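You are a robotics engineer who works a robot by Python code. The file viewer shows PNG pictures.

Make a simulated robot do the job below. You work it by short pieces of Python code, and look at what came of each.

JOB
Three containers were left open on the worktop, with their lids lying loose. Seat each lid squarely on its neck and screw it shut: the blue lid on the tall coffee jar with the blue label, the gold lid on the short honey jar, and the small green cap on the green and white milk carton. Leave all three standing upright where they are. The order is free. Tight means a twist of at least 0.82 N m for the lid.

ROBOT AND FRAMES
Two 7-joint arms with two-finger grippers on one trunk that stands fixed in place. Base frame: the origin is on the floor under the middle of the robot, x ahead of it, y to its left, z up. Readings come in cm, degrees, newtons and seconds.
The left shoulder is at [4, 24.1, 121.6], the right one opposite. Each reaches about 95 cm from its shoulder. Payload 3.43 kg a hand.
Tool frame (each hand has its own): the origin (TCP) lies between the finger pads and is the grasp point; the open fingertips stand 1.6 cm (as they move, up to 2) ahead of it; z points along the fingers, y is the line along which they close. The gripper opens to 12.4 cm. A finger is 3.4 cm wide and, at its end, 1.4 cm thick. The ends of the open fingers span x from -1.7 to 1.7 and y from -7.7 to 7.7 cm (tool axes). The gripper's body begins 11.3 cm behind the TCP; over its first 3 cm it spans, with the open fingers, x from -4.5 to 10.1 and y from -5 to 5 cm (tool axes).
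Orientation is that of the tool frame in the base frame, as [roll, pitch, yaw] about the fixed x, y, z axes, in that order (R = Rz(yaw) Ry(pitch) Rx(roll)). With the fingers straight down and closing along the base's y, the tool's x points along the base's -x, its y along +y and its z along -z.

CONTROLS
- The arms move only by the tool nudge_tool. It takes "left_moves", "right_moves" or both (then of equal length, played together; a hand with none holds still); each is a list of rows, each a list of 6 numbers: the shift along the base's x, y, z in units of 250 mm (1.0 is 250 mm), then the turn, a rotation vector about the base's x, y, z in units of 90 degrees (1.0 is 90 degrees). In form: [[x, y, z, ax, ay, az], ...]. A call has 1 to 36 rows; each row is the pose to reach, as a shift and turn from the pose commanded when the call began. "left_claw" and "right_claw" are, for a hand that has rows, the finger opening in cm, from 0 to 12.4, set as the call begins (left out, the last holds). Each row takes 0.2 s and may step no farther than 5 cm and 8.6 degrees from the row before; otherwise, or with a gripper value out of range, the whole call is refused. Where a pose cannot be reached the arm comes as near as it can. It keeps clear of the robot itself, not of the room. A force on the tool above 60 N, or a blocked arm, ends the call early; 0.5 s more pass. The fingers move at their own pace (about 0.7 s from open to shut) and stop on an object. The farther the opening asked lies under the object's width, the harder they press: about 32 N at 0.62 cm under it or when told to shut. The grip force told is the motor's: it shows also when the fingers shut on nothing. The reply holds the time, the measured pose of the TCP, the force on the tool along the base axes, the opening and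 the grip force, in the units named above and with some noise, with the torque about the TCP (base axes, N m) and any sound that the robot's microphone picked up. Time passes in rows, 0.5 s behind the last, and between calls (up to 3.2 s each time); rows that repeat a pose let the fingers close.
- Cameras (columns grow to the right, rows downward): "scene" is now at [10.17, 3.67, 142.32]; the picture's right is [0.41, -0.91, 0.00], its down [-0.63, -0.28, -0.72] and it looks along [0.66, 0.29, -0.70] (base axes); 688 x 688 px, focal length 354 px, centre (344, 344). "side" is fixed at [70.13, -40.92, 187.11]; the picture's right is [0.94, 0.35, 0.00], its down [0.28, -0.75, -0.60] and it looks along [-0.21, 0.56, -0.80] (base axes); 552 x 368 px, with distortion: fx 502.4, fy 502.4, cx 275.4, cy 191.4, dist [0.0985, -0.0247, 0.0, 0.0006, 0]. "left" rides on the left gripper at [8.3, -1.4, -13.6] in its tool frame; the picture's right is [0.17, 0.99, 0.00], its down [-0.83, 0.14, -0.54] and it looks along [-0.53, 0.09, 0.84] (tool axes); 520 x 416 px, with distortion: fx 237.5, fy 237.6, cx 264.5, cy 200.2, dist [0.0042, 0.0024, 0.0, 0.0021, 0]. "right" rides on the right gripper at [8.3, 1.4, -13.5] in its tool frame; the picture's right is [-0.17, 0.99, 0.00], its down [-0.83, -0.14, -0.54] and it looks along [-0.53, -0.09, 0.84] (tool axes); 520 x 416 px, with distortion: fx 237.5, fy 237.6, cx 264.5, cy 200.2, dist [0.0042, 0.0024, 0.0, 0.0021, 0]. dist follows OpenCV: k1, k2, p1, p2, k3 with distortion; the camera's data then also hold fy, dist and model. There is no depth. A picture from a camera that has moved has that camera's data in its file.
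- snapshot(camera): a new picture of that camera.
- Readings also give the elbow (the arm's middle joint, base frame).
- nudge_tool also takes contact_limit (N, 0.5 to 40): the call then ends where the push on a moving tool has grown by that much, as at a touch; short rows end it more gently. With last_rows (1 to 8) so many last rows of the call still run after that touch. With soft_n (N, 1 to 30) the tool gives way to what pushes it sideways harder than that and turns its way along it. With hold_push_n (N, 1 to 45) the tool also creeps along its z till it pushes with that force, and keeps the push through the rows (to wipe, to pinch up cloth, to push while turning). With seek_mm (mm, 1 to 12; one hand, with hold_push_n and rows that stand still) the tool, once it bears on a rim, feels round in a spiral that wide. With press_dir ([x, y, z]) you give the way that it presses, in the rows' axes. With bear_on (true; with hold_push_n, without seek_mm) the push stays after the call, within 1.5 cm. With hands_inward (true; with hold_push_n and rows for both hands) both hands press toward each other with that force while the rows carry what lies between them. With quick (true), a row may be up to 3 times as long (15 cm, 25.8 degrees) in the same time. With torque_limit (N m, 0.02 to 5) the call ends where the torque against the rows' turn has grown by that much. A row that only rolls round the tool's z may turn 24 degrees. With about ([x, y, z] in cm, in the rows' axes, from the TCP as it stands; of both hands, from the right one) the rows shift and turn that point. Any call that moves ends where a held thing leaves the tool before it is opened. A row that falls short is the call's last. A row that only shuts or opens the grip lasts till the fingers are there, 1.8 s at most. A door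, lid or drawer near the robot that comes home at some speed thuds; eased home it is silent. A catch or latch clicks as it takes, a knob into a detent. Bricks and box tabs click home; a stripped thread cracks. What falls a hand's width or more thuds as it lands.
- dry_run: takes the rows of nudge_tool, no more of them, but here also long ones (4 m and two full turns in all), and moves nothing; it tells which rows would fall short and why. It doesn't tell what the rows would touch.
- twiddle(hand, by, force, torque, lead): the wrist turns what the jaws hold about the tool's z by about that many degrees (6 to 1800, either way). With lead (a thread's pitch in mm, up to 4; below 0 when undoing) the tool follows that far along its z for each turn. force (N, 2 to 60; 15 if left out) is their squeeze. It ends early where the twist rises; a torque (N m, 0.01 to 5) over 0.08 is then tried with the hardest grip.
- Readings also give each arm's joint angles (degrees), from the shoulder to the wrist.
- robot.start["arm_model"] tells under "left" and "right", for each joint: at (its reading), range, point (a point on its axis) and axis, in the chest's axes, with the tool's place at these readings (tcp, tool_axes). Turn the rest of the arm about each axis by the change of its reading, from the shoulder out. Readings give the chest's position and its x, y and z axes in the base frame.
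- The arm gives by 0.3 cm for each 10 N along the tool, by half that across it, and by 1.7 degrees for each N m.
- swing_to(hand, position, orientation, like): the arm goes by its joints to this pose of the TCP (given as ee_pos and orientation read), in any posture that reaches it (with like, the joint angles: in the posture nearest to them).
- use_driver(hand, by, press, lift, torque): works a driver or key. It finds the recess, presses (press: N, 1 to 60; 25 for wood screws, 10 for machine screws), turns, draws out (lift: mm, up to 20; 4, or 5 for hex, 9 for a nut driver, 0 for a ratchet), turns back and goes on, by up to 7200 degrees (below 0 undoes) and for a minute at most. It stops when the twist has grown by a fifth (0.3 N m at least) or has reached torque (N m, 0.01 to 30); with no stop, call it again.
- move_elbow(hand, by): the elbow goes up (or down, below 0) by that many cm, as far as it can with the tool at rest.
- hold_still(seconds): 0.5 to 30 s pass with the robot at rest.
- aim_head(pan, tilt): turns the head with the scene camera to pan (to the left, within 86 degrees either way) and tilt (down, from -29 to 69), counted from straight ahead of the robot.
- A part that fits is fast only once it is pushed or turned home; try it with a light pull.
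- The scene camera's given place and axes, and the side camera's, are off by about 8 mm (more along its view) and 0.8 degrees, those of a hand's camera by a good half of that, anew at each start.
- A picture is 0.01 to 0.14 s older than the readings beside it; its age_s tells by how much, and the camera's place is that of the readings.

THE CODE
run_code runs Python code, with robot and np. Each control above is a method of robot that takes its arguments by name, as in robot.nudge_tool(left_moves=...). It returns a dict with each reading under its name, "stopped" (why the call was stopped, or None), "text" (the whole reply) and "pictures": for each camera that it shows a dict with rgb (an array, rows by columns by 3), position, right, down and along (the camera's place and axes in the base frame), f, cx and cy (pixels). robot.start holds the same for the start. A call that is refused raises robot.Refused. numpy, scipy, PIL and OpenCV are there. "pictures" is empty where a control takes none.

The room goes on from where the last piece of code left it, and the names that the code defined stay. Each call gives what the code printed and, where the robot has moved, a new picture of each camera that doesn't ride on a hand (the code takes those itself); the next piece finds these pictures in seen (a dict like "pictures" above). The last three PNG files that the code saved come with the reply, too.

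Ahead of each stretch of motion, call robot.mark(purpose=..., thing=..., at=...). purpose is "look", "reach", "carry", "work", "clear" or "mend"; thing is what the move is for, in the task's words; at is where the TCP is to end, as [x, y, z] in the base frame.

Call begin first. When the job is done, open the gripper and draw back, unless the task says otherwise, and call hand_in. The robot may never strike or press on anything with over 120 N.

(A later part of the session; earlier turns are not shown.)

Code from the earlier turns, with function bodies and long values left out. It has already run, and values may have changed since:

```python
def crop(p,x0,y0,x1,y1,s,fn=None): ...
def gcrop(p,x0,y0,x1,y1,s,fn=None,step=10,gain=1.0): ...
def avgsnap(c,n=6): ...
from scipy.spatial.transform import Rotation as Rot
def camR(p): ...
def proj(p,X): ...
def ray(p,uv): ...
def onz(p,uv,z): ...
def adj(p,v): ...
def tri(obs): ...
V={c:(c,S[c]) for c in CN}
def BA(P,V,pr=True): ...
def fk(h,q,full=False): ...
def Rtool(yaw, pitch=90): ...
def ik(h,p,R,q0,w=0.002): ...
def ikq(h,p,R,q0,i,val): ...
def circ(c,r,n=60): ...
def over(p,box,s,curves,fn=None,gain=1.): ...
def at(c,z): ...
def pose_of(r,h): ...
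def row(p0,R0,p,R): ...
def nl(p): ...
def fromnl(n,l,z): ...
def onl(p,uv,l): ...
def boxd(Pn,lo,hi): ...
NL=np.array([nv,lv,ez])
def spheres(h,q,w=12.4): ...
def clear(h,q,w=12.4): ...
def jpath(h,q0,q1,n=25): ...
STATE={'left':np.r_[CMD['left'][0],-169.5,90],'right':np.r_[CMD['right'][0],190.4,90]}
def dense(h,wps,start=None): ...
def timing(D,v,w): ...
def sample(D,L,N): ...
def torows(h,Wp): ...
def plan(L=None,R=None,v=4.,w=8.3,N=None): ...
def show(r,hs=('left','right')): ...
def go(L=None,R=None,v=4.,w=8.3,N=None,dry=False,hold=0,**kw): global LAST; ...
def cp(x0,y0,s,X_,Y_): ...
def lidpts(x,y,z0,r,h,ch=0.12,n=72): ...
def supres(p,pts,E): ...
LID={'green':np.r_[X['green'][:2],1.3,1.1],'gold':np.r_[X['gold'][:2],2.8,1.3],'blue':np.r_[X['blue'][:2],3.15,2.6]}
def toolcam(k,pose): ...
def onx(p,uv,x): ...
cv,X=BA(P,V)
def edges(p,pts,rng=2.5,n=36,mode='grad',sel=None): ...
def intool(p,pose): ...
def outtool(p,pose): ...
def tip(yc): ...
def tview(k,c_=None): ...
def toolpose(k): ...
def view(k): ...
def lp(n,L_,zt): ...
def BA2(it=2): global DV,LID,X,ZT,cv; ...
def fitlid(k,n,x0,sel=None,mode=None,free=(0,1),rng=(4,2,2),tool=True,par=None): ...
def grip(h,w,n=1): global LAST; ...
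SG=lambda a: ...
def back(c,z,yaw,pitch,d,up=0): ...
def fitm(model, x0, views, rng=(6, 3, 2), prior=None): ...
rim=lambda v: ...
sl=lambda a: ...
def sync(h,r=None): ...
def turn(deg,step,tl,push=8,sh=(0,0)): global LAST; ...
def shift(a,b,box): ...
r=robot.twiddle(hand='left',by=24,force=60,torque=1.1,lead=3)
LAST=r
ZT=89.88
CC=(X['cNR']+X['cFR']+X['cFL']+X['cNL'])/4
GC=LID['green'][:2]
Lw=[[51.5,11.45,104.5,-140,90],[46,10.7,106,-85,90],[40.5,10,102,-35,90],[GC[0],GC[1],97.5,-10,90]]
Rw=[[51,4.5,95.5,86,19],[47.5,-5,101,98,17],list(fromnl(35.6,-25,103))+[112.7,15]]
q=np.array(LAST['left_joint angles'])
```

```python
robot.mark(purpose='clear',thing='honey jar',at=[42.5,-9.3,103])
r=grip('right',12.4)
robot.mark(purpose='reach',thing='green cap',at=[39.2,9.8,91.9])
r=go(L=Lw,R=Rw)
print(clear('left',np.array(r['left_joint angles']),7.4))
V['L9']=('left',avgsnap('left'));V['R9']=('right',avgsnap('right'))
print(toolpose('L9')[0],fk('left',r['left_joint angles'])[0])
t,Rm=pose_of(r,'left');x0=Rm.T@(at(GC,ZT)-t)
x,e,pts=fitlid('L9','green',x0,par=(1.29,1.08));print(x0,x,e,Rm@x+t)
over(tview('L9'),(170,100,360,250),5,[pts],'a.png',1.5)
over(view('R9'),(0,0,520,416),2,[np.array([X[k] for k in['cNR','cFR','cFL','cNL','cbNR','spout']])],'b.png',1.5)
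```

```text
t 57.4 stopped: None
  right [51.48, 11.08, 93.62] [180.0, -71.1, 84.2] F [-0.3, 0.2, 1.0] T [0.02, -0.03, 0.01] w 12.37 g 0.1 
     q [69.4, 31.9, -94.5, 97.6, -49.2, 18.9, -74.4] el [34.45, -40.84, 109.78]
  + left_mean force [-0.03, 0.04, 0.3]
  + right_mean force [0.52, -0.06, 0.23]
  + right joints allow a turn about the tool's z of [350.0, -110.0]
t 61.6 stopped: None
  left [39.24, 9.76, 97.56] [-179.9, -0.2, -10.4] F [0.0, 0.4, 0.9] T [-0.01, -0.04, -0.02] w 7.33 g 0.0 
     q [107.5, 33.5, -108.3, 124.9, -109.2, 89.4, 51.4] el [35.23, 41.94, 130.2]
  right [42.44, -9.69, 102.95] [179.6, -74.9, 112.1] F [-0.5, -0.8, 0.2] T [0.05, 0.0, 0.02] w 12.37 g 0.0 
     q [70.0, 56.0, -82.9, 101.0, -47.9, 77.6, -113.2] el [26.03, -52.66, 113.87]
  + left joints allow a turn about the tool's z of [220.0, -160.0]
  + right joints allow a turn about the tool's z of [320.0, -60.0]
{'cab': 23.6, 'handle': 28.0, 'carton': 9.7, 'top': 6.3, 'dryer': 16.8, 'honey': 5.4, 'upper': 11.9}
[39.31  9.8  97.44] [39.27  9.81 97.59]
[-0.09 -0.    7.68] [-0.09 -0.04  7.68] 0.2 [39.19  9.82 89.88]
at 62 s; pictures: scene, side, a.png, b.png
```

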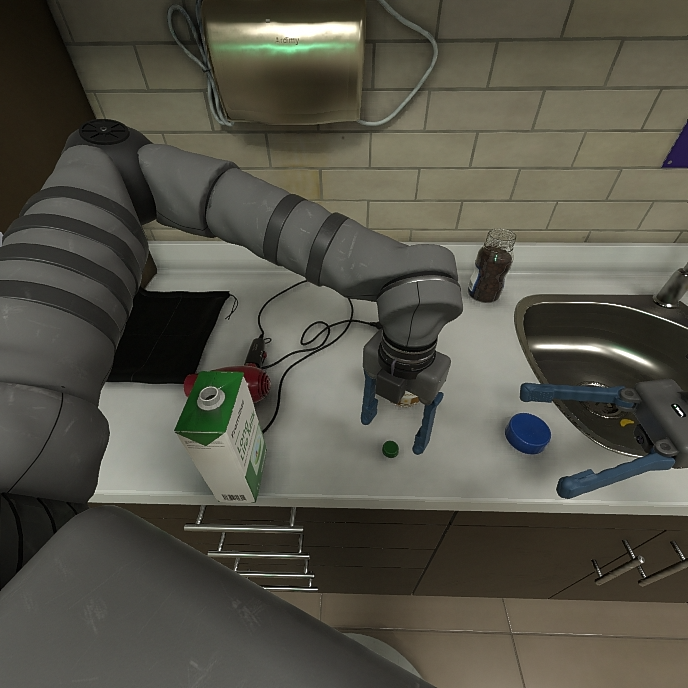

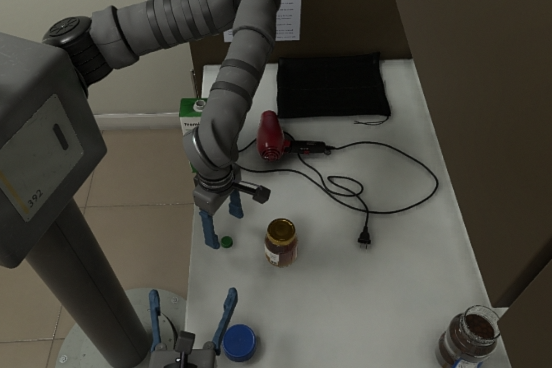

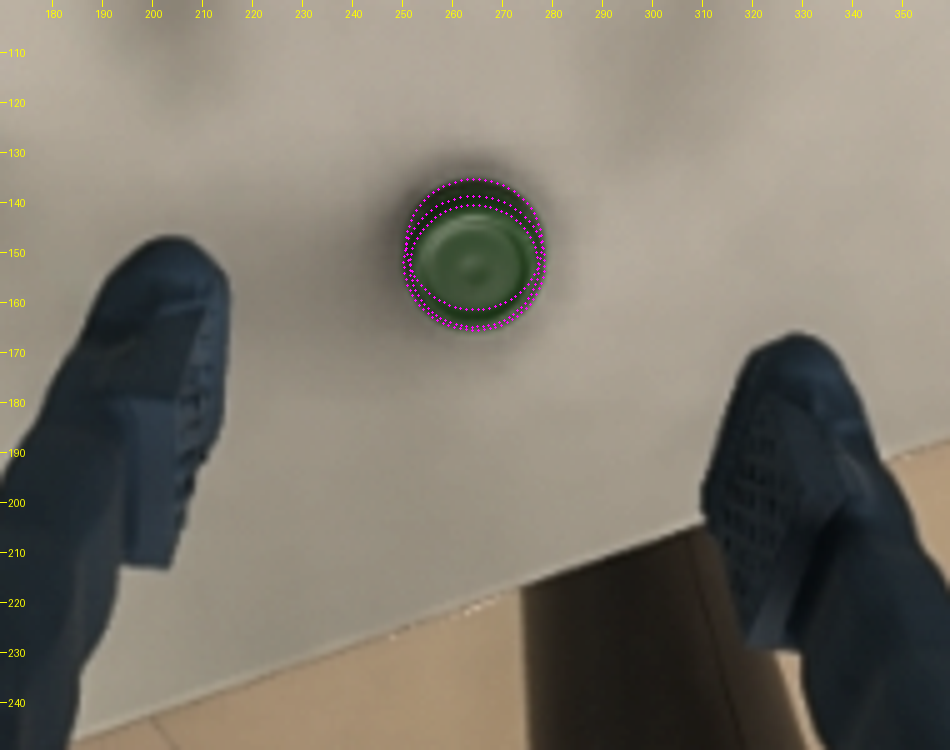

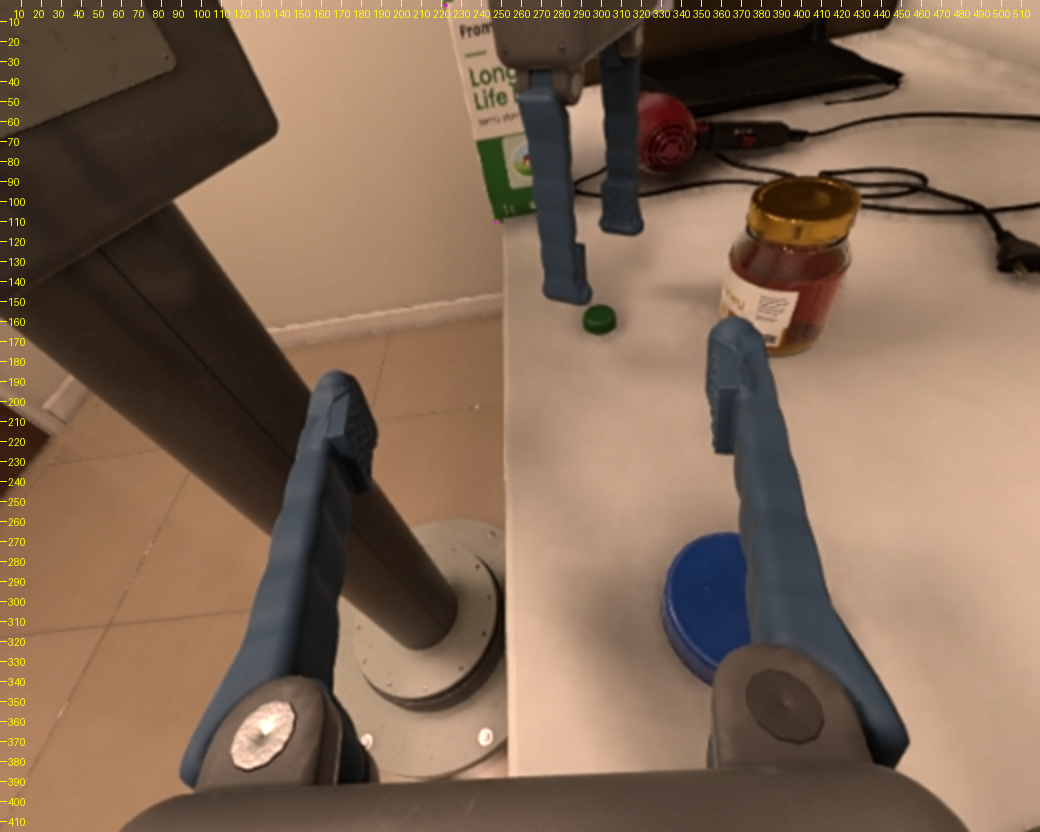

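```python
r=go(L=[[39.12,9.82,91.82,5,90]],N=7,left_claw=3.9)
V['L10']=('left',avgsnap('left'));t,Rm=pose_of(r,'left')
x,e,pts=fitlid('L10','green',[0,0,t[2]-ZT],par=(1.29,1.08),sel=lambda a:a<180);print(x,e)
if np.hypot(x[0],x[1])<0.15: r=grip('left',1.5)
V['L11']=('left',avgsnap('left'));V['R10']=('right',avgsnap('right'))
x,e,pts=fitlid('L11','green',[0,0,t[2]-ZT],par=(1.29,1.08),sel=SG);print(x,e)
over(tview('L11'),(200,120,330,240),7,[pts],'a.png',1.5)
gcrop(V['R10'][1],260,120,340,190,10,'b.png',gain=2)
```

```text
t 63.4 stopped: None
  left [39.19, 9.9, 92.1] [-179.8, 0.1, 4.8] F [-0.2, 0.4, 4.0] T [-0.07, 0.02, -0.01] w 3.89 g 0.0 
     q [100.9, 32.5, -111.1, 124.0, -115.8, 86.2, 69.5] el [36.37, 41.43, 126.89]
  right [42.43, -9.68, 102.94] [179.6, -74.9, 112.1] F [0.4, 0.3, 0.1] T [0.01, 0.0, 0.0] w 12.37 g 0.0 
     q [70.0, 56.0, -82.9, 100.9, -47.9, 77.6, -113.2] el [25.76, -52.65, 114.03]
  + left joints allow a turn about the tool's z of [250.0, -140.0]
[-0.14 -0.1   2.22] 0.16
[-0.14 -0.09  2.22] 0.09
at 63 s; pictures: scene, side, a.png, b.png
```

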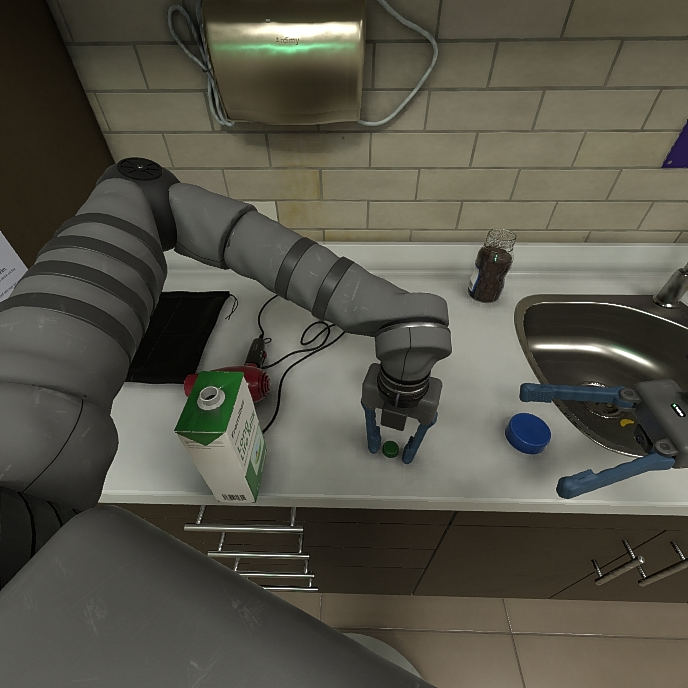

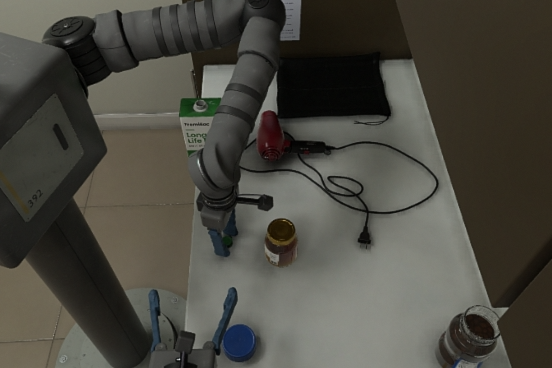

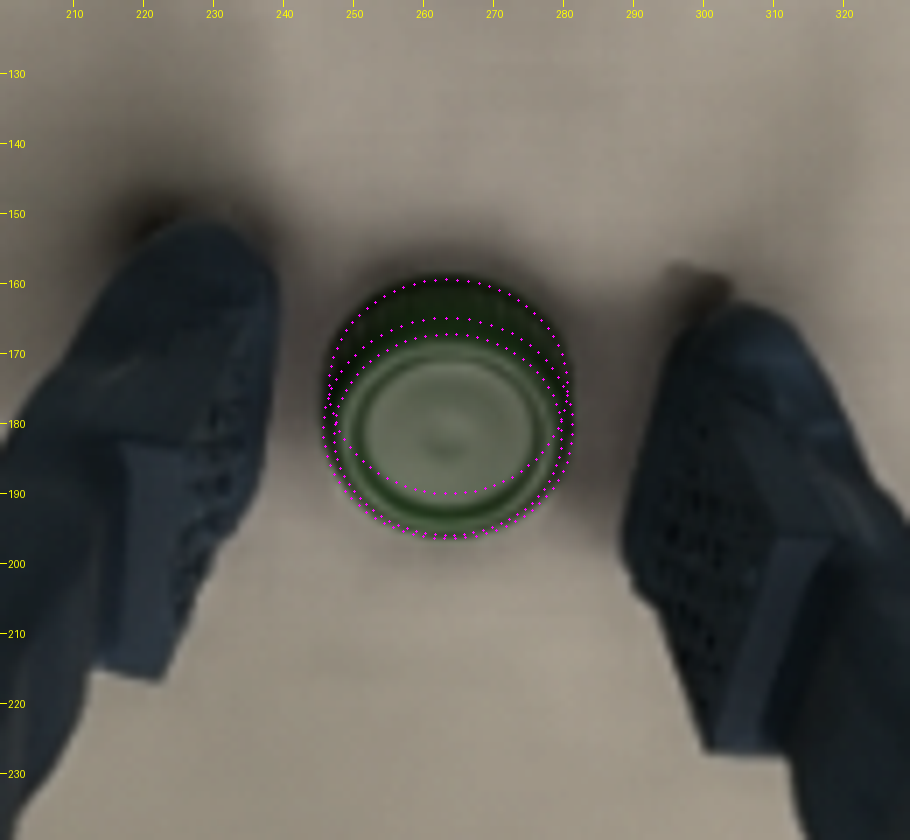

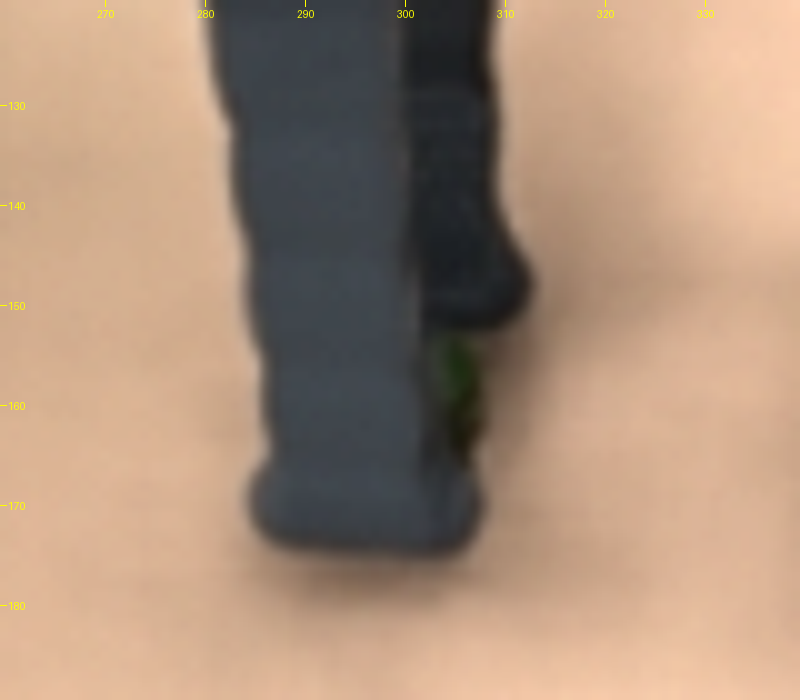

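```python
ZT=89.97
r=go(L=[[39.09,9.85,91.92,5,90]],N=1,hold=2,left_claw=1.5)
V['L11']=('left',avgsnap('left'))
x,e,pts=fitlid('L11','green',[0,0,2.05],par=(1.29,1.08),sel=SG);print(x,e)
over(tview('L11'),(200,120,330,240),7,[pts],'a.png',1.5)
Lw=[[39.1,9.85,97,12,90],[41,13,113,45,90],[41,18.5,119,70,90]]
Rw=[list(fromnl(35.6,-22,103))+[112.7,15],list(fromnl(35.6,7,102))+[112.7,15]]
go(L=Lw,R=Rw,dry=True);pl=plan(Lw,Rw);print(np.c_[pl['left'][:,:3]@NL.T,pl['right'][:,:3]@NL.T])
```

```text
t 64.1 stopped: None
  left [39.22, 9.78, 91.99] [-179.8, 0.1, 4.8] F [0.2, -0.1, 0.6] T [0.04, -0.04, -0.01] w 2.68 g 31.9 
     q [100.9, 32.7, -111.1, 124.2, -115.9, 86.2, 69.6] el [35.71, 41.6, 126.25]
  right [42.44, -9.68, 102.93] [179.7, -74.9, 112.0] F [-0.3, 0.6, -0.1] T [0.0, 0.0, 0.0] w 12.37 g 0.0 
     q [70.0, 56.0, -82.9, 100.9, -47.9, 77.6, -113.2] el [25.76, -52.65, 114.03]
  + left_mean force [0.16, -0.43, 0.07]
  + right_mean force [0.23, 0.04, -0.04]
  + left joints allow a turn about the tool's z of [250.0, -140.0]
[-0.04  0.02  2.05] 0.06
11 rows every row is in reach
  left [128.  45. -99. 114. -98. 118.  98.] 0.0 [ 26.24  48.05 138.46] {'cab': 14.5, 'handle': 20.1, 'carton': 8.4, 'top': 1.9, 'dryer': 14.1, 'honey': 4.5, 'upper': 6.8}
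  right [ 74.  22. -95. 113. -54.  26. -71.] 0.0 [ 37.78 -34.83 111.85] {'cab': 46.0, 'handle': 48.3, 'carton': 6.0, 'top': 10.7, 'dryer': 9.1, 'honey': 5.2, 'upper': 34.9}
[[ 39.86  -6.    93.2   35.6  -23.81 103.  ]
 [ 39.87  -6.    95.75  35.6  -21.44 103.  ]
 [ 40.03  -5.95  99.57  35.6  -17.88 102.98]
 [ 40.63  -5.7  103.34  35.6  -14.33 102.93]
 [ 41.46  -5.25 107.04  35.6  -10.77 102.84]
 [ 42.32  -4.58 110.55  35.6   -7.21 102.73]
 [ 42.9   -3.68 113.37  35.6   -3.66 102.59]
 [ 43.45  -2.37 115.69  35.6   -0.1  102.42]
 [ 44.16  -0.68 117.62  35.6    3.45 102.22]
 [ 44.69   0.58 118.61  35.6    5.82 102.08]
 [ 44.96   1.24 119.    35.6    7.   102.  ]]
at 64 s; pictures: scene, side, a.png
```

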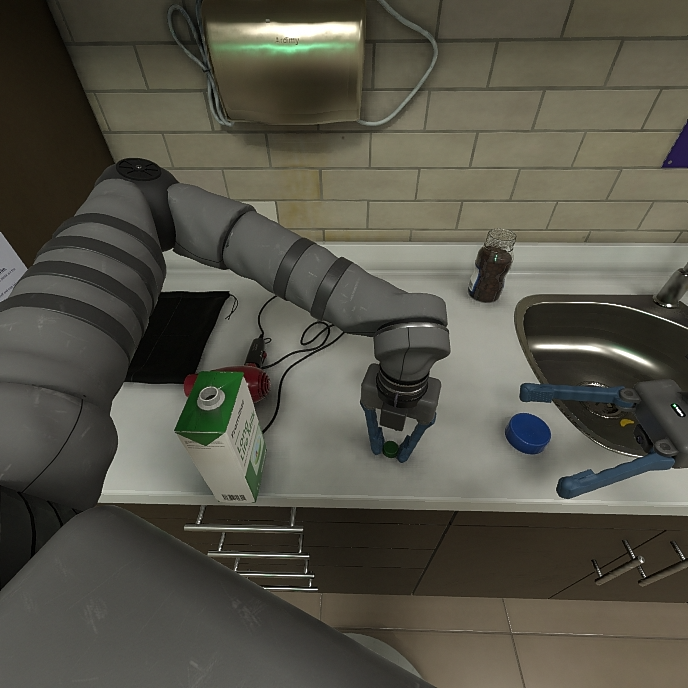

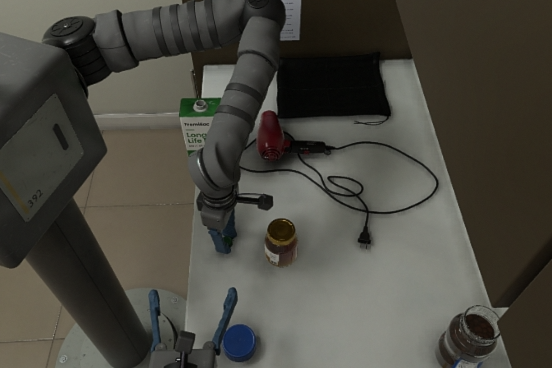

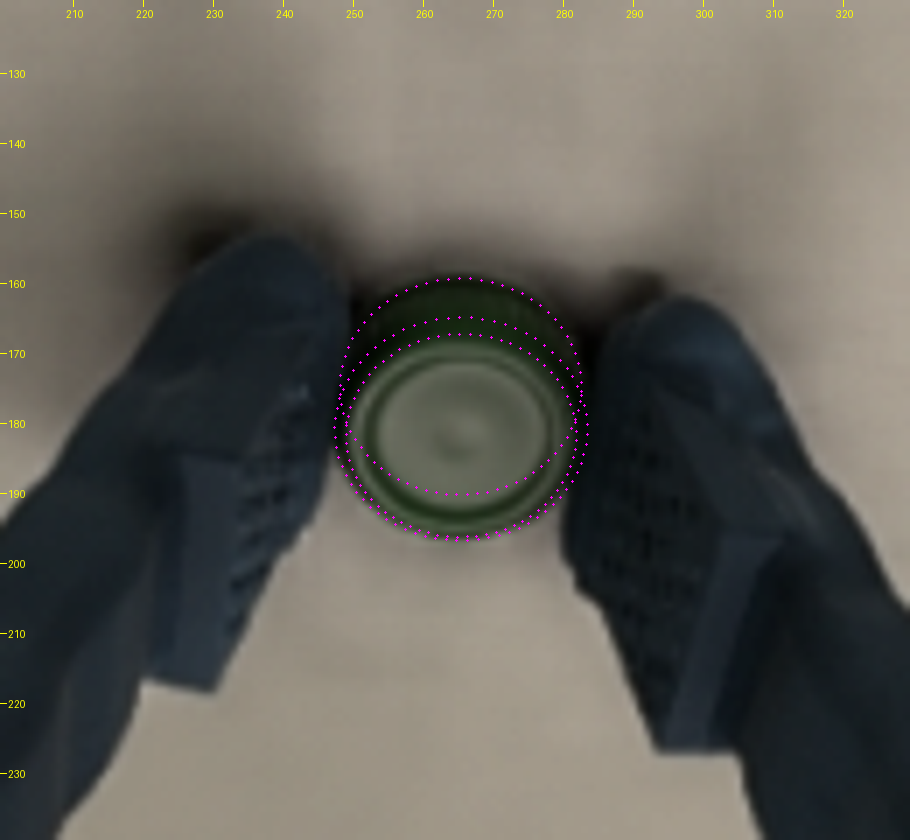

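```python
_plan=plan
DELAY={}
def plan(L=None,R=None,v=4.,w=8.3,N=None):
    if not DELAY: return _plan(L,R,v,w,N)
    out={}
    for h,x in(('left',L),('right',R)):
        if x is None: continue
        a,n=DELAY[h];D=dense(h,x);W=sample(D,timing(D,v,w),n);out[h]=np.r_[np.tile(STATE[h],(a,1)),W]
    M=max(len(W) for W in out.values())
    return {h:np.r_[W,np.tile(W[-1],(M-len(W),1))] for h,W in out.items()}
Lw=[[39.1,9.85,97,16,90],[39.8,13,111,65,90],list(fromnl(44.5,3,116))+[125,90]]
Rw=[list(fromnl(35.65,10.5,102))+[113,15]]
DELAY.update(left=(0,17),right=(6,12))
go(L=Lw,R=Rw,dry=True);pl=plan(Lw,Rw);print(np.c_[pl['left'][:,:3]@NL.T,pl['right'][:,:3]@NL.T][::2])
```

```text
18 rows every row is in reach
  left [ 123.   50.  -96.  119. -102.  119.  155.] 0.0 [ 26.15  49.98 135.46] {'cab': 12.7, 'handle': 18.9, 'carton': 8.4, 'top': 1.9, 'dryer': 14.1, 'honey': 4.5, 'upper': 8.2}
  right [ 76.  16. -97. 111. -54.  22. -67.] 0.0 [ 38.81 -31.5  112.38] {'cab': 42.5, 'handle': 44.8, 'carton': 2.7, 'top': 10.7, 'dryer': 6.6, 'honey': 5.1, 'upper': 34.9}
[[ 39.86  -6.    93.21  35.6  -25.   103.  ]
 [ 39.91  -5.96  98.81  35.6  -25.   103.  ]
 [ 40.43  -5.36 104.35  35.6  -25.   103.  ]
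 [ 41.22  -4.28 108.8   35.6  -23.82 102.97]
 [ 41.87  -3.06 111.51  35.61 -17.9  102.8 ]
 [ 42.51  -1.65 113.46  35.62 -10.8  102.6 ]
 [ 43.24   0.04 115.    35.63  -3.7  102.4 ]
 [ 44.06   1.96 115.88  35.64   3.4  102.2 ]
 [ 44.5    3.   116.    35.65   9.32 102.03]]
at 64 s; pictures: scene, side
```

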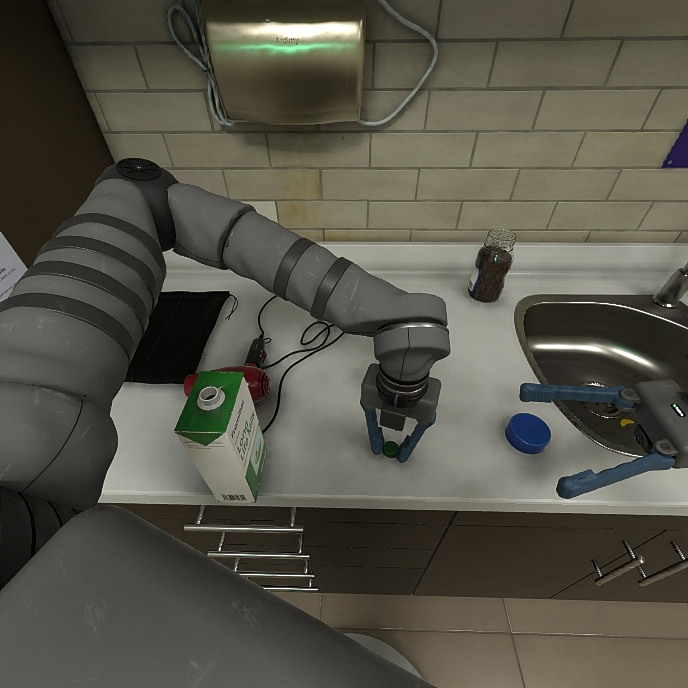

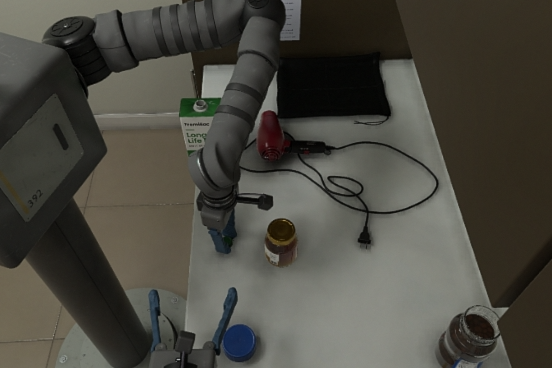

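```python
robot.mark(purpose='reach',thing='milk carton',at=[float(v) for v in fromnl(35.6,19.2,101.5)])
r=go(L=Lw,R=Rw);DELAY.clear()
print(nl(np.array(r['right_ee_pos'])),clear('left',np.array(r['left_joint angles']),3))
V['L12']=('left',avgsnap('left'));V['R11']=('right',avgsnap('right'))
x,e,pts=fitlid('L12','green',[0,0,2.05],par=(1.29,1.08),sel=SG);print(x,e)
def line(a,b,n=20): return np.linspace(a,b,n)
cart=[line(X[a],X[b]) for a,b in[('cNR','cFR'),('cFR','cFL'),('cFL','cNL'),('cNL','cNR'),('cNR','cbNR')]]+[line(X['cFR'],at(X['cFR'],ZT)),circ(X['spout'],1.05)]
over(view('L12'),(60,0,420,260),3,cart,'a.png',1.5)
over(view('R11'),(100,0,420,300),3,cart,'b.png',1.5)
```

```text
t 68.3 stopped: None
  left [40.02, 20.06, 116.0] [-179.7, 0.1, 124.4] F [-0.1, -0.7, -0.6] T [0.0, -0.01, 0.01] w 2.68 g 32.3 
     q [122.7, 49.7, -96.0, 119.1, -102.2, 118.6, 154.3] el [26.0, 49.83, 135.28]
  right [28.86, 23.16, 101.91] [-179.5, -75.0, 111.6] F [0.5, -0.4, -0.1] T [-0.03, 0.02, 0.01] w 12.37 g 0.1 
     q [76.0, 16.9, -97.8, 112.0, -54.9, 20.4, -65.0] el [38.81, -31.76, 112.63]
  + left joints allow a turn about the tool's z of [320.0, -20.0]
  + right joints allow a turn about the tool's z of [350.0, -120.0]
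[ 35.56  10.23 101.91] {'cab': 12.6, 'handle': 18.8, 'carton': 11.6, 'top': 24.7, 'dryer': 20.8, 'honey': 17.4, 'upper': 8.0}
[-0.06  0.04  2.05] 0.25
at 68 s; pictures: scene, side, a.png, b.png
```

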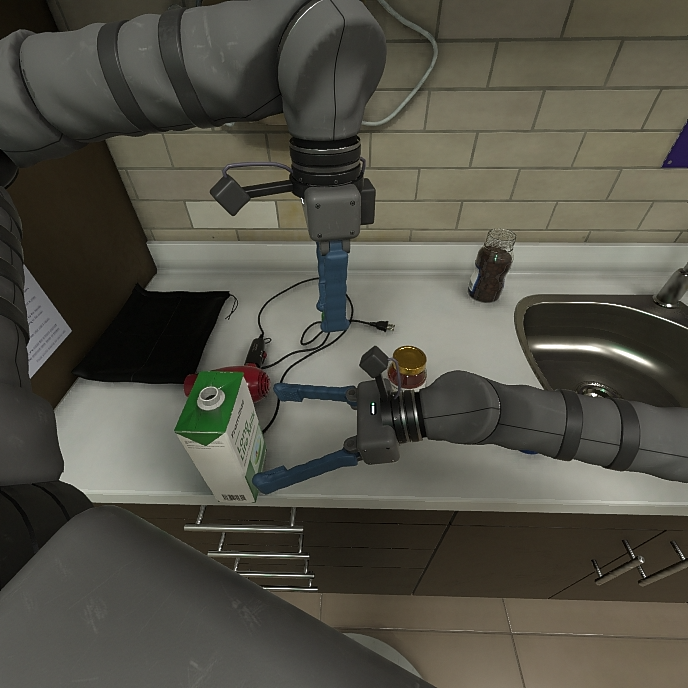

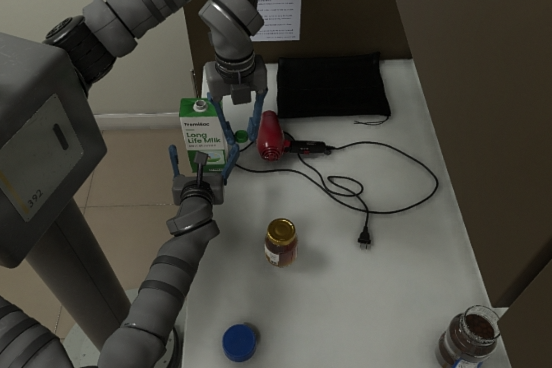

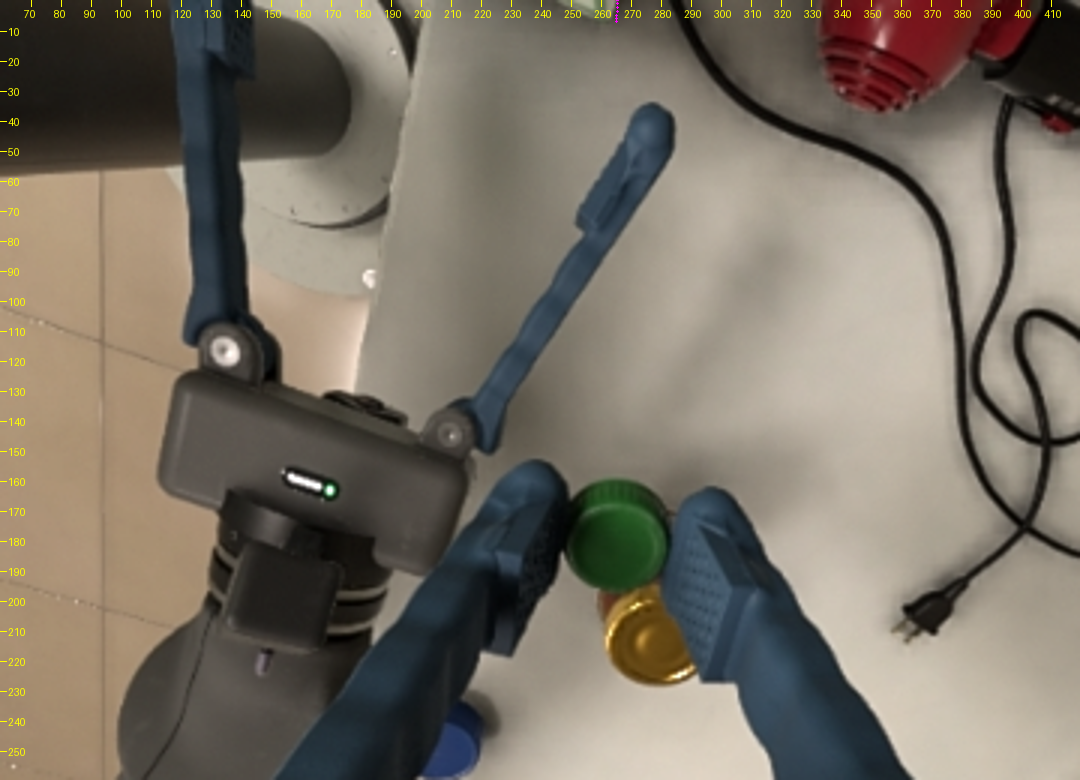

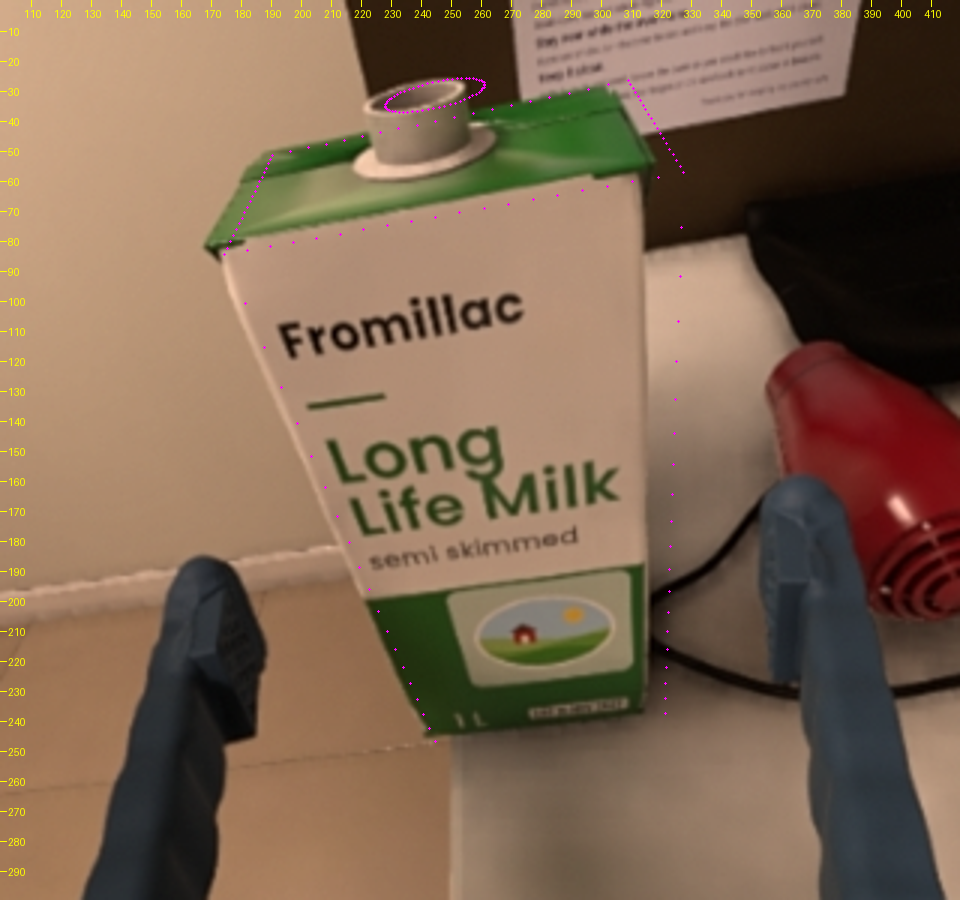

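```python
t,Rm=toolpose('R11');print(nl(t),Rot.from_matrix(Rm).as_euler('xyz',degrees=True))
t2,R2=fk('right',LAST['right_joint angles']);print(nl(t2),Rot.from_matrix(R2).as_euler('xyz',degrees=True))
for ps in[(t,Rm),pose_of(LAST,'right'),(t2,R2)]:
    p=outtool(tview('R11'),ps)
    print('yaw of closing axis',np.degrees(np.arctan2(ps[1][1,1],ps[1][0,1])),'tilt',np.degrees(ps[1][2,1]))
    a=onz(p,cp(100,0,3,424,737),ZT);b=onz(p,cp(100,0,3,645,712),ZT);print(nl(a),nl(b),np.degrees(np.arctan2(*(b-a)[1::-1])))
    print(nl(onl(p,cp(100,0,3,205,245),14.4)),nl(onl(p,cp(100,0,3,656,159),14.4)),nl(onl(p,cp(100,0,3,415,97),17.23)),nl(onl(p,cp(100,0,3,286,410),14.4)),nl(onl(p,cp(100,0,3,646,350),14.4)))
```

```text
[ 35.31  10.42 101.75] [-179.42  -74.94  111.65]
[ 35.6   10.3  101.92] [-179.58  -75.    111.73]
yaw of closing axis 22.217847721723285 tilt -0.15177966916233454
[30.74 14.61 89.97] [39.4  14.57 89.97] 22.383903317900234
[ 30.77  14.4  108.92] [ 39.6   14.4  108.92] [ 35.17  17.23 110.02] [ 30.96  14.4  105.1 ] [ 39.42  14.4  105.11]
yaw of closing axis 22.082963734392752 tilt -0.12940788004106574
[30.97 14.56 89.97] [39.68 14.49 89.97] 22.263232114076793
[ 30.95  14.4  109.03] [ 39.9   14.4  109.03] [ 35.42  17.23 110.15] [ 31.14  14.4  105.16] [ 39.72  14.4  105.16]
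yaw of closing axis 22.129155522031727 tilt -0.1053814095470218
[31.   14.63 89.97] [39.72 14.57 89.97] 22.324733675584167
[ 31.01  14.4  109.06] [ 39.92  14.4  109.06] [ 35.45  17.23 110.17] [ 31.2   14.4  105.21] [ 39.74  14.4  105.22]
at 68 s; pictures: none, as the robot has not moved
```

```python
CG=fromnl(35.48,19.3,101.8)
r=go(R=[list(CG)+[113.3,15]],N=6)
print(nl(np.array(r['right_ee_pos'])))
if np.linalg.norm(r['right_contact_force'])<3: r=grip('right',7.6,2)
V['R12']=('right',avgsnap('right'));gcrop(V['R12'][1],0,0,520,416,2,'b.png',20,1.5)
```

```text
t 70.0 stopped: None
  left [40.02, 20.07, 116.0] [-179.7, 0.1, 124.4] F [0.0, 0.3, 0.6] T [0.01, -0.01, -0.02] w 2.68 g 32.1 
     q [122.7, 49.7, -96.0, 119.1, -102.2, 118.6, 154.3] el [26.0, 49.83, 135.28]
  right [25.26, 31.39, 101.69] [-179.2, -75.2, 111.6] F [-0.4, 1.2, 0.8] T [-0.02, 0.0, 0.04] w 12.37 g 0.0 
     q [79.6, 2.9, -102.7, 105.9, -54.6, 10.0, -55.5] el [40.15, -22.99, 114.49]
  + right joints allow a turn about the tool's z of [350.0, -130.0]
[ 35.42  19.21 101.69]
t 70.9 stopped: None
  right [25.27, 31.39, 101.69] [-179.2, -75.2, 111.6] F [0.1, -0.3, 1.0] T [-0.01, -0.03, 0.08] w 9.59 g 31.9 
     q [79.6, 2.8, -102.8, 105.8, -54.6, 9.9, -55.5] el [40.15, -22.99, 114.49]
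  + left_mean force [0.25, 0.13, -0.02]
  + right_mean force [0.24, 0.01, 0.01]
  + right joints allow a turn about the tool's z of [350.0, -130.0]
at 71 s; pictures: scene, side, b.png
```

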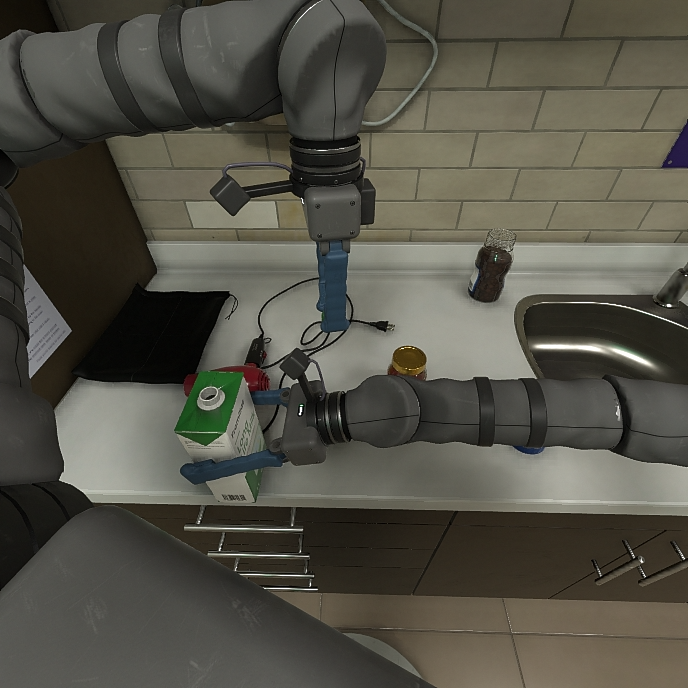

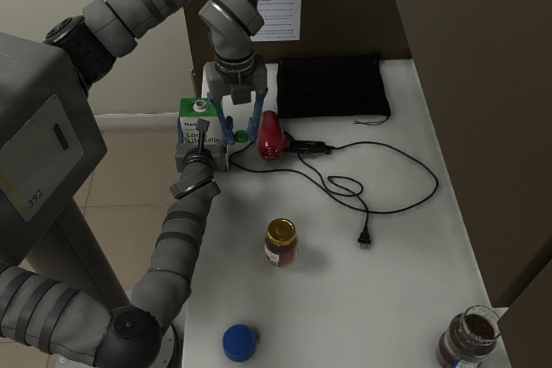

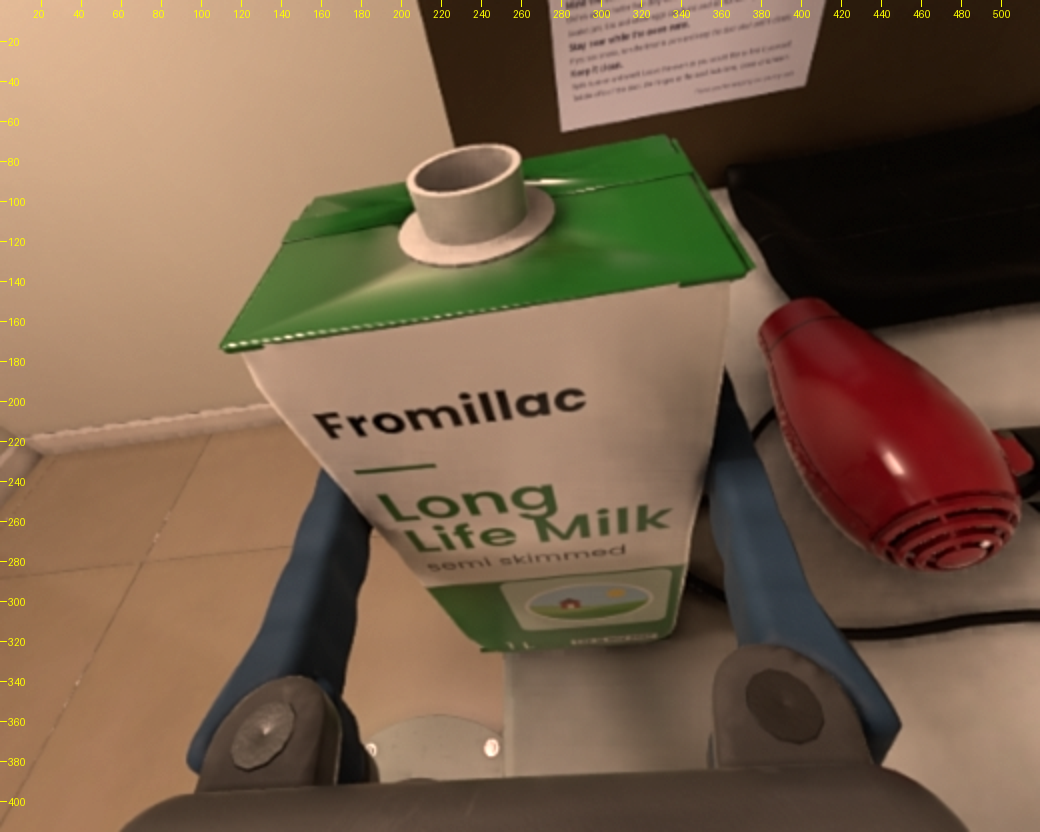

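```python
CW=fromnl(37.6,9.5,101.78)
robot.mark(purpose='carry',thing='milk carton',at=[float(v) for v in CW])
Rw=[list(fromnl(35.48,19.0,103.0))+[113.3,15],list(fromnl(36,14,103.3))+[113.3,15],list(fromnl(37.5,9.8,102.9))+[113.3,15],list(CW)+[113.3,15]]
Lw=[list(fromnl(37.55,7.45,114))+[120,90]]
DELAY.update(left=(5,7),right=(0,12))
r=go(L=Lw,R=Rw);DELAY.clear()
print(nl(np.array(r['right_ee_pos'])),nl(np.array(r['left_ee_pos'])),clear('left',np.array(r['left_joint angles']),3))
V['L13']=('left',avgsnap('left'));V['R13']=('right',avgsnap('right'))
print(shift(V['R12'][1],V['R13'][1],(160,190,300,260)),shift(V['R12'][1],V['R13'][1],(245,280,340,325)),shift(V['R12'][1],V['R13'][1],(200,75,280,135)))
gcrop(V['R13'][1],110,0,390,200,4,'b.png',20,1.5);gcrop(V['L13'][1],190,100,340,230,7,'a.png',10,1.5)
```

```text
t 73.8 stopped: None
  left [31.88, 21.55, 114.13] [-180.0, 0.2, 119.7] F [1.0, -0.4, -0.6] T [0.0, -0.01, 0.03] w 2.68 g 31.9 
     q [122.5, 57.4, -91.4, 134.9, -98.8, 117.8, 158.9] el [22.91, 53.78, 133.72]
  right [31.08, 23.05, 101.74] [-179.2, -75.3, 111.4] F [0.5, -0.2, -8.7] T [0.14, 0.06, -0.03] w 9.59 g 31.5 
     q [73.2, 17.5, -94.4, 108.5, -55.2, 26.2, -69.3] el [37.83, -32.3, 110.98]
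  + left joints allow a turn about the tool's z of [330.0, -10.0]
  + right joints allow a turn about the tool's z of [350.0, -110.0]
[ 37.57   9.27 101.74] [ 37.73   7.58 114.13] {'cab': 8.4, 'handle': 14.4, 'carton': 5.9, 'top': 22.7, 'dryer': 18.3, 'honey': 20.0, 'upper': 13.7}
(0.0, 0.0, 0.996) (0.0, 0.0, 0.978) (-0.25, 0.125, 0.842)
at 74 s; pictures: scene, side, b.png, a.png
```

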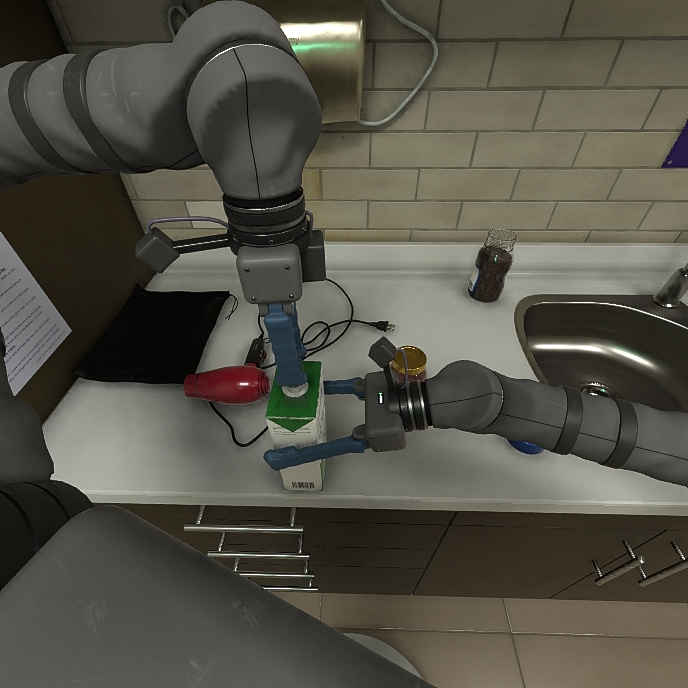

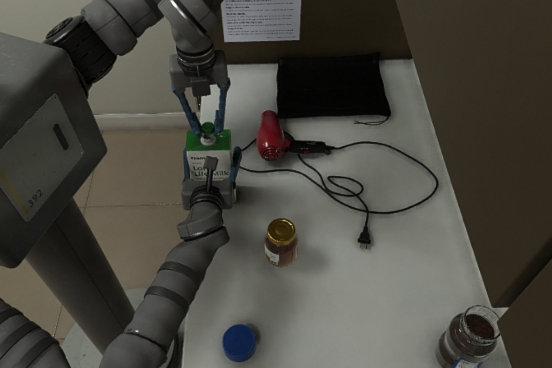

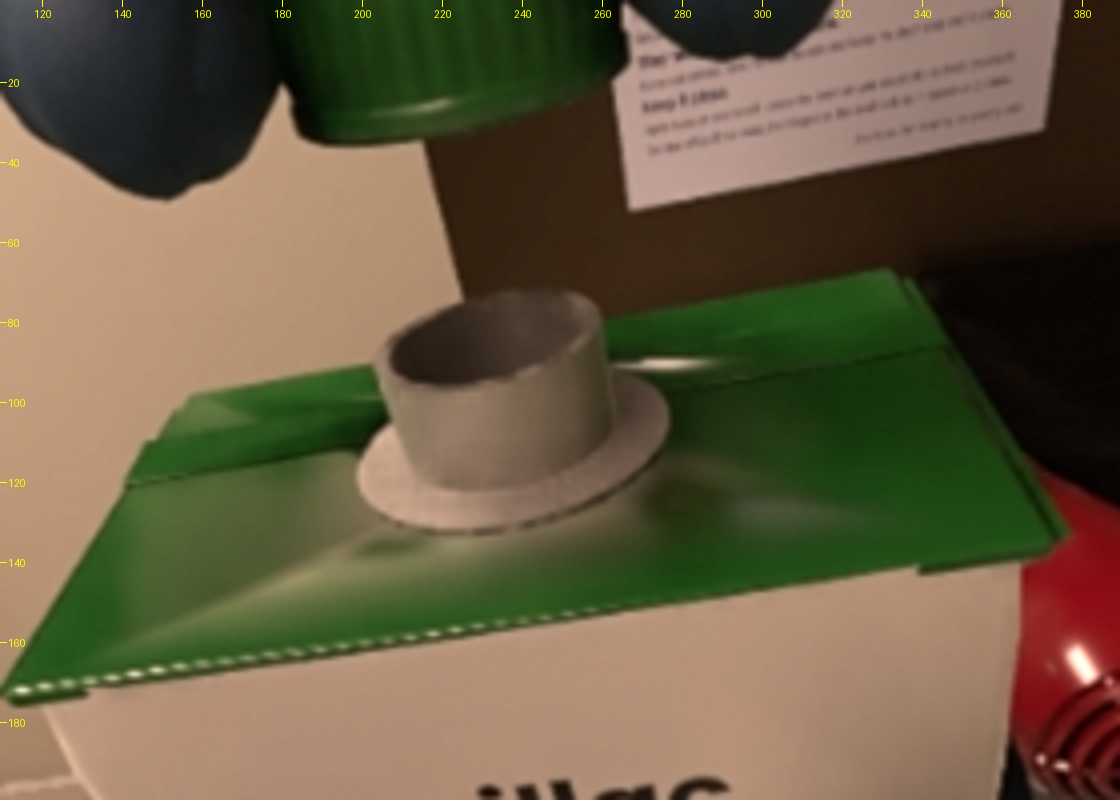

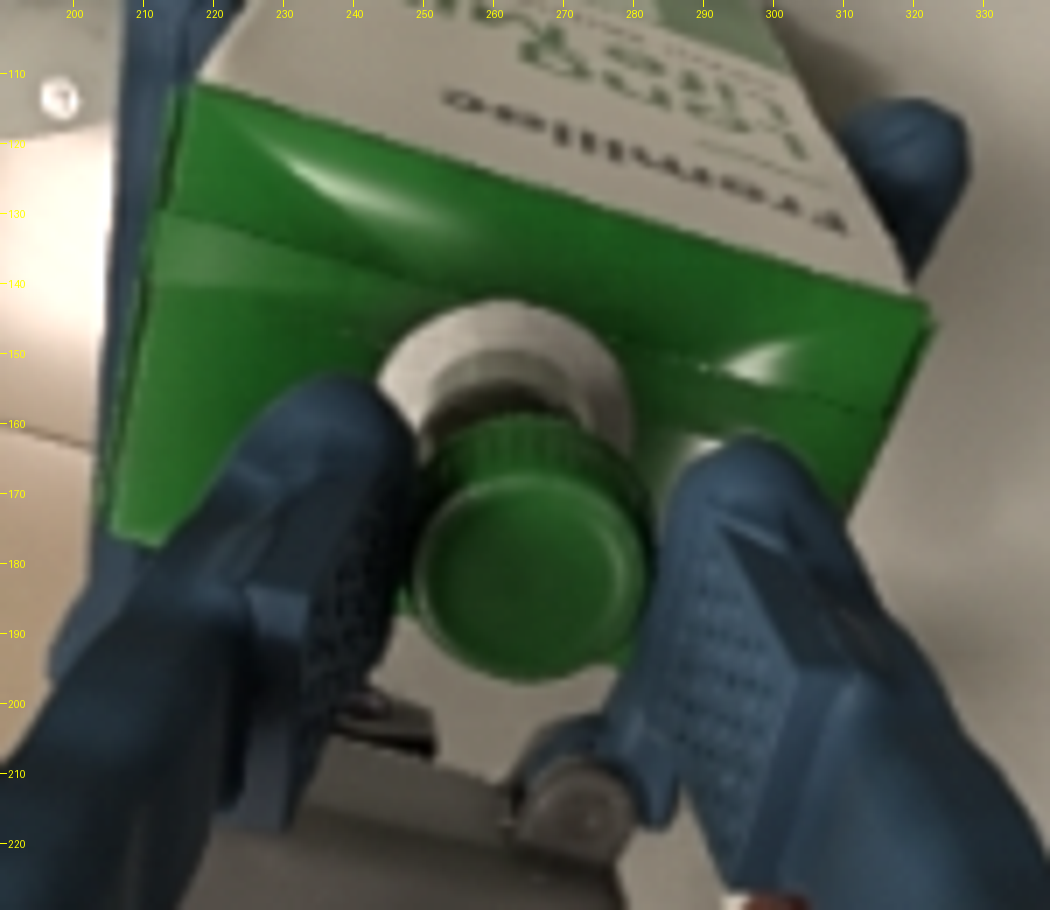

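```python
def fused(k,r):
    h=V[k][0];ps=[pose_of(r,h),pose_of(r,h),fk(h,r[h+'_joint angles']),toolpose(k)]
    return np.mean([p[0] for p in ps],0),Rot.from_matrix([p[1] for p in ps]).mean().as_matrix()
def fview(k,r): return outtool(tview(k),fused(k,r))
pR=fview('R13',LAST);pL=fview('L13',LAST);tL,RL=fused('L13',LAST)
x0=onl(pR,cp(110,0,4,513,452),7.3);print(nl(x0))
sR=lambda a:a<200 or a>320
sL=lambda a:a>215 or a<5
xf,e=fitm(rim,np.r_[x0,1.55],[(pR,sR,'grad'),(pL,sL,'grad')],rng=(4,3,2,2));print('flange',nl(xf[:3]),xf[3],e)
xn,e=fitm(lambda v:circ(np.r_[xf[:2],v[0]],v[1],120),[xf[2]+1.1,1.1],[(pR,lambda a:180<a<350,'grad')],rng=(4,3,2));print('rim',xn,e)
x,e,pts=fitlid('L13','green',[0,0,2.05],par=(1.29,1.08),sel=lambda a:60<a<130 or 250<a<290);print(x,e,'cap by left',nl(RL@x+tL))
xc,e=fitm(lambda v:circ(v,1.29,120),RL@x+tL,[(pR,lambda a:20<a<160,'grad')],rng=(8,4,2));print('cap by right',nl(xc),e)
cur=[rim(xf),circ(np.r_[xf[:2],xn[0]],xn[1]),circ(xc,1.29)]
over(pR,(150,0,320,150),6,cur,'b.png',1.5);over(pL,(225,125,305,205),10,cur,'a.png',1.5)
```

```text
[ 37.5    7.3  109.18]
flange [ 37.5    7.38 109.27] 1.5755265786599362 [0.1, 0.3]
rim [110.24   1.07] [0.32]
[-0.03 -0.    2.05] 0.41 cap by left [ 37.74   7.49 111.99]
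cap by right [ 37.83   7.28 112.08] [0.16]
at 74 s; pictures: b.png, a.png
```

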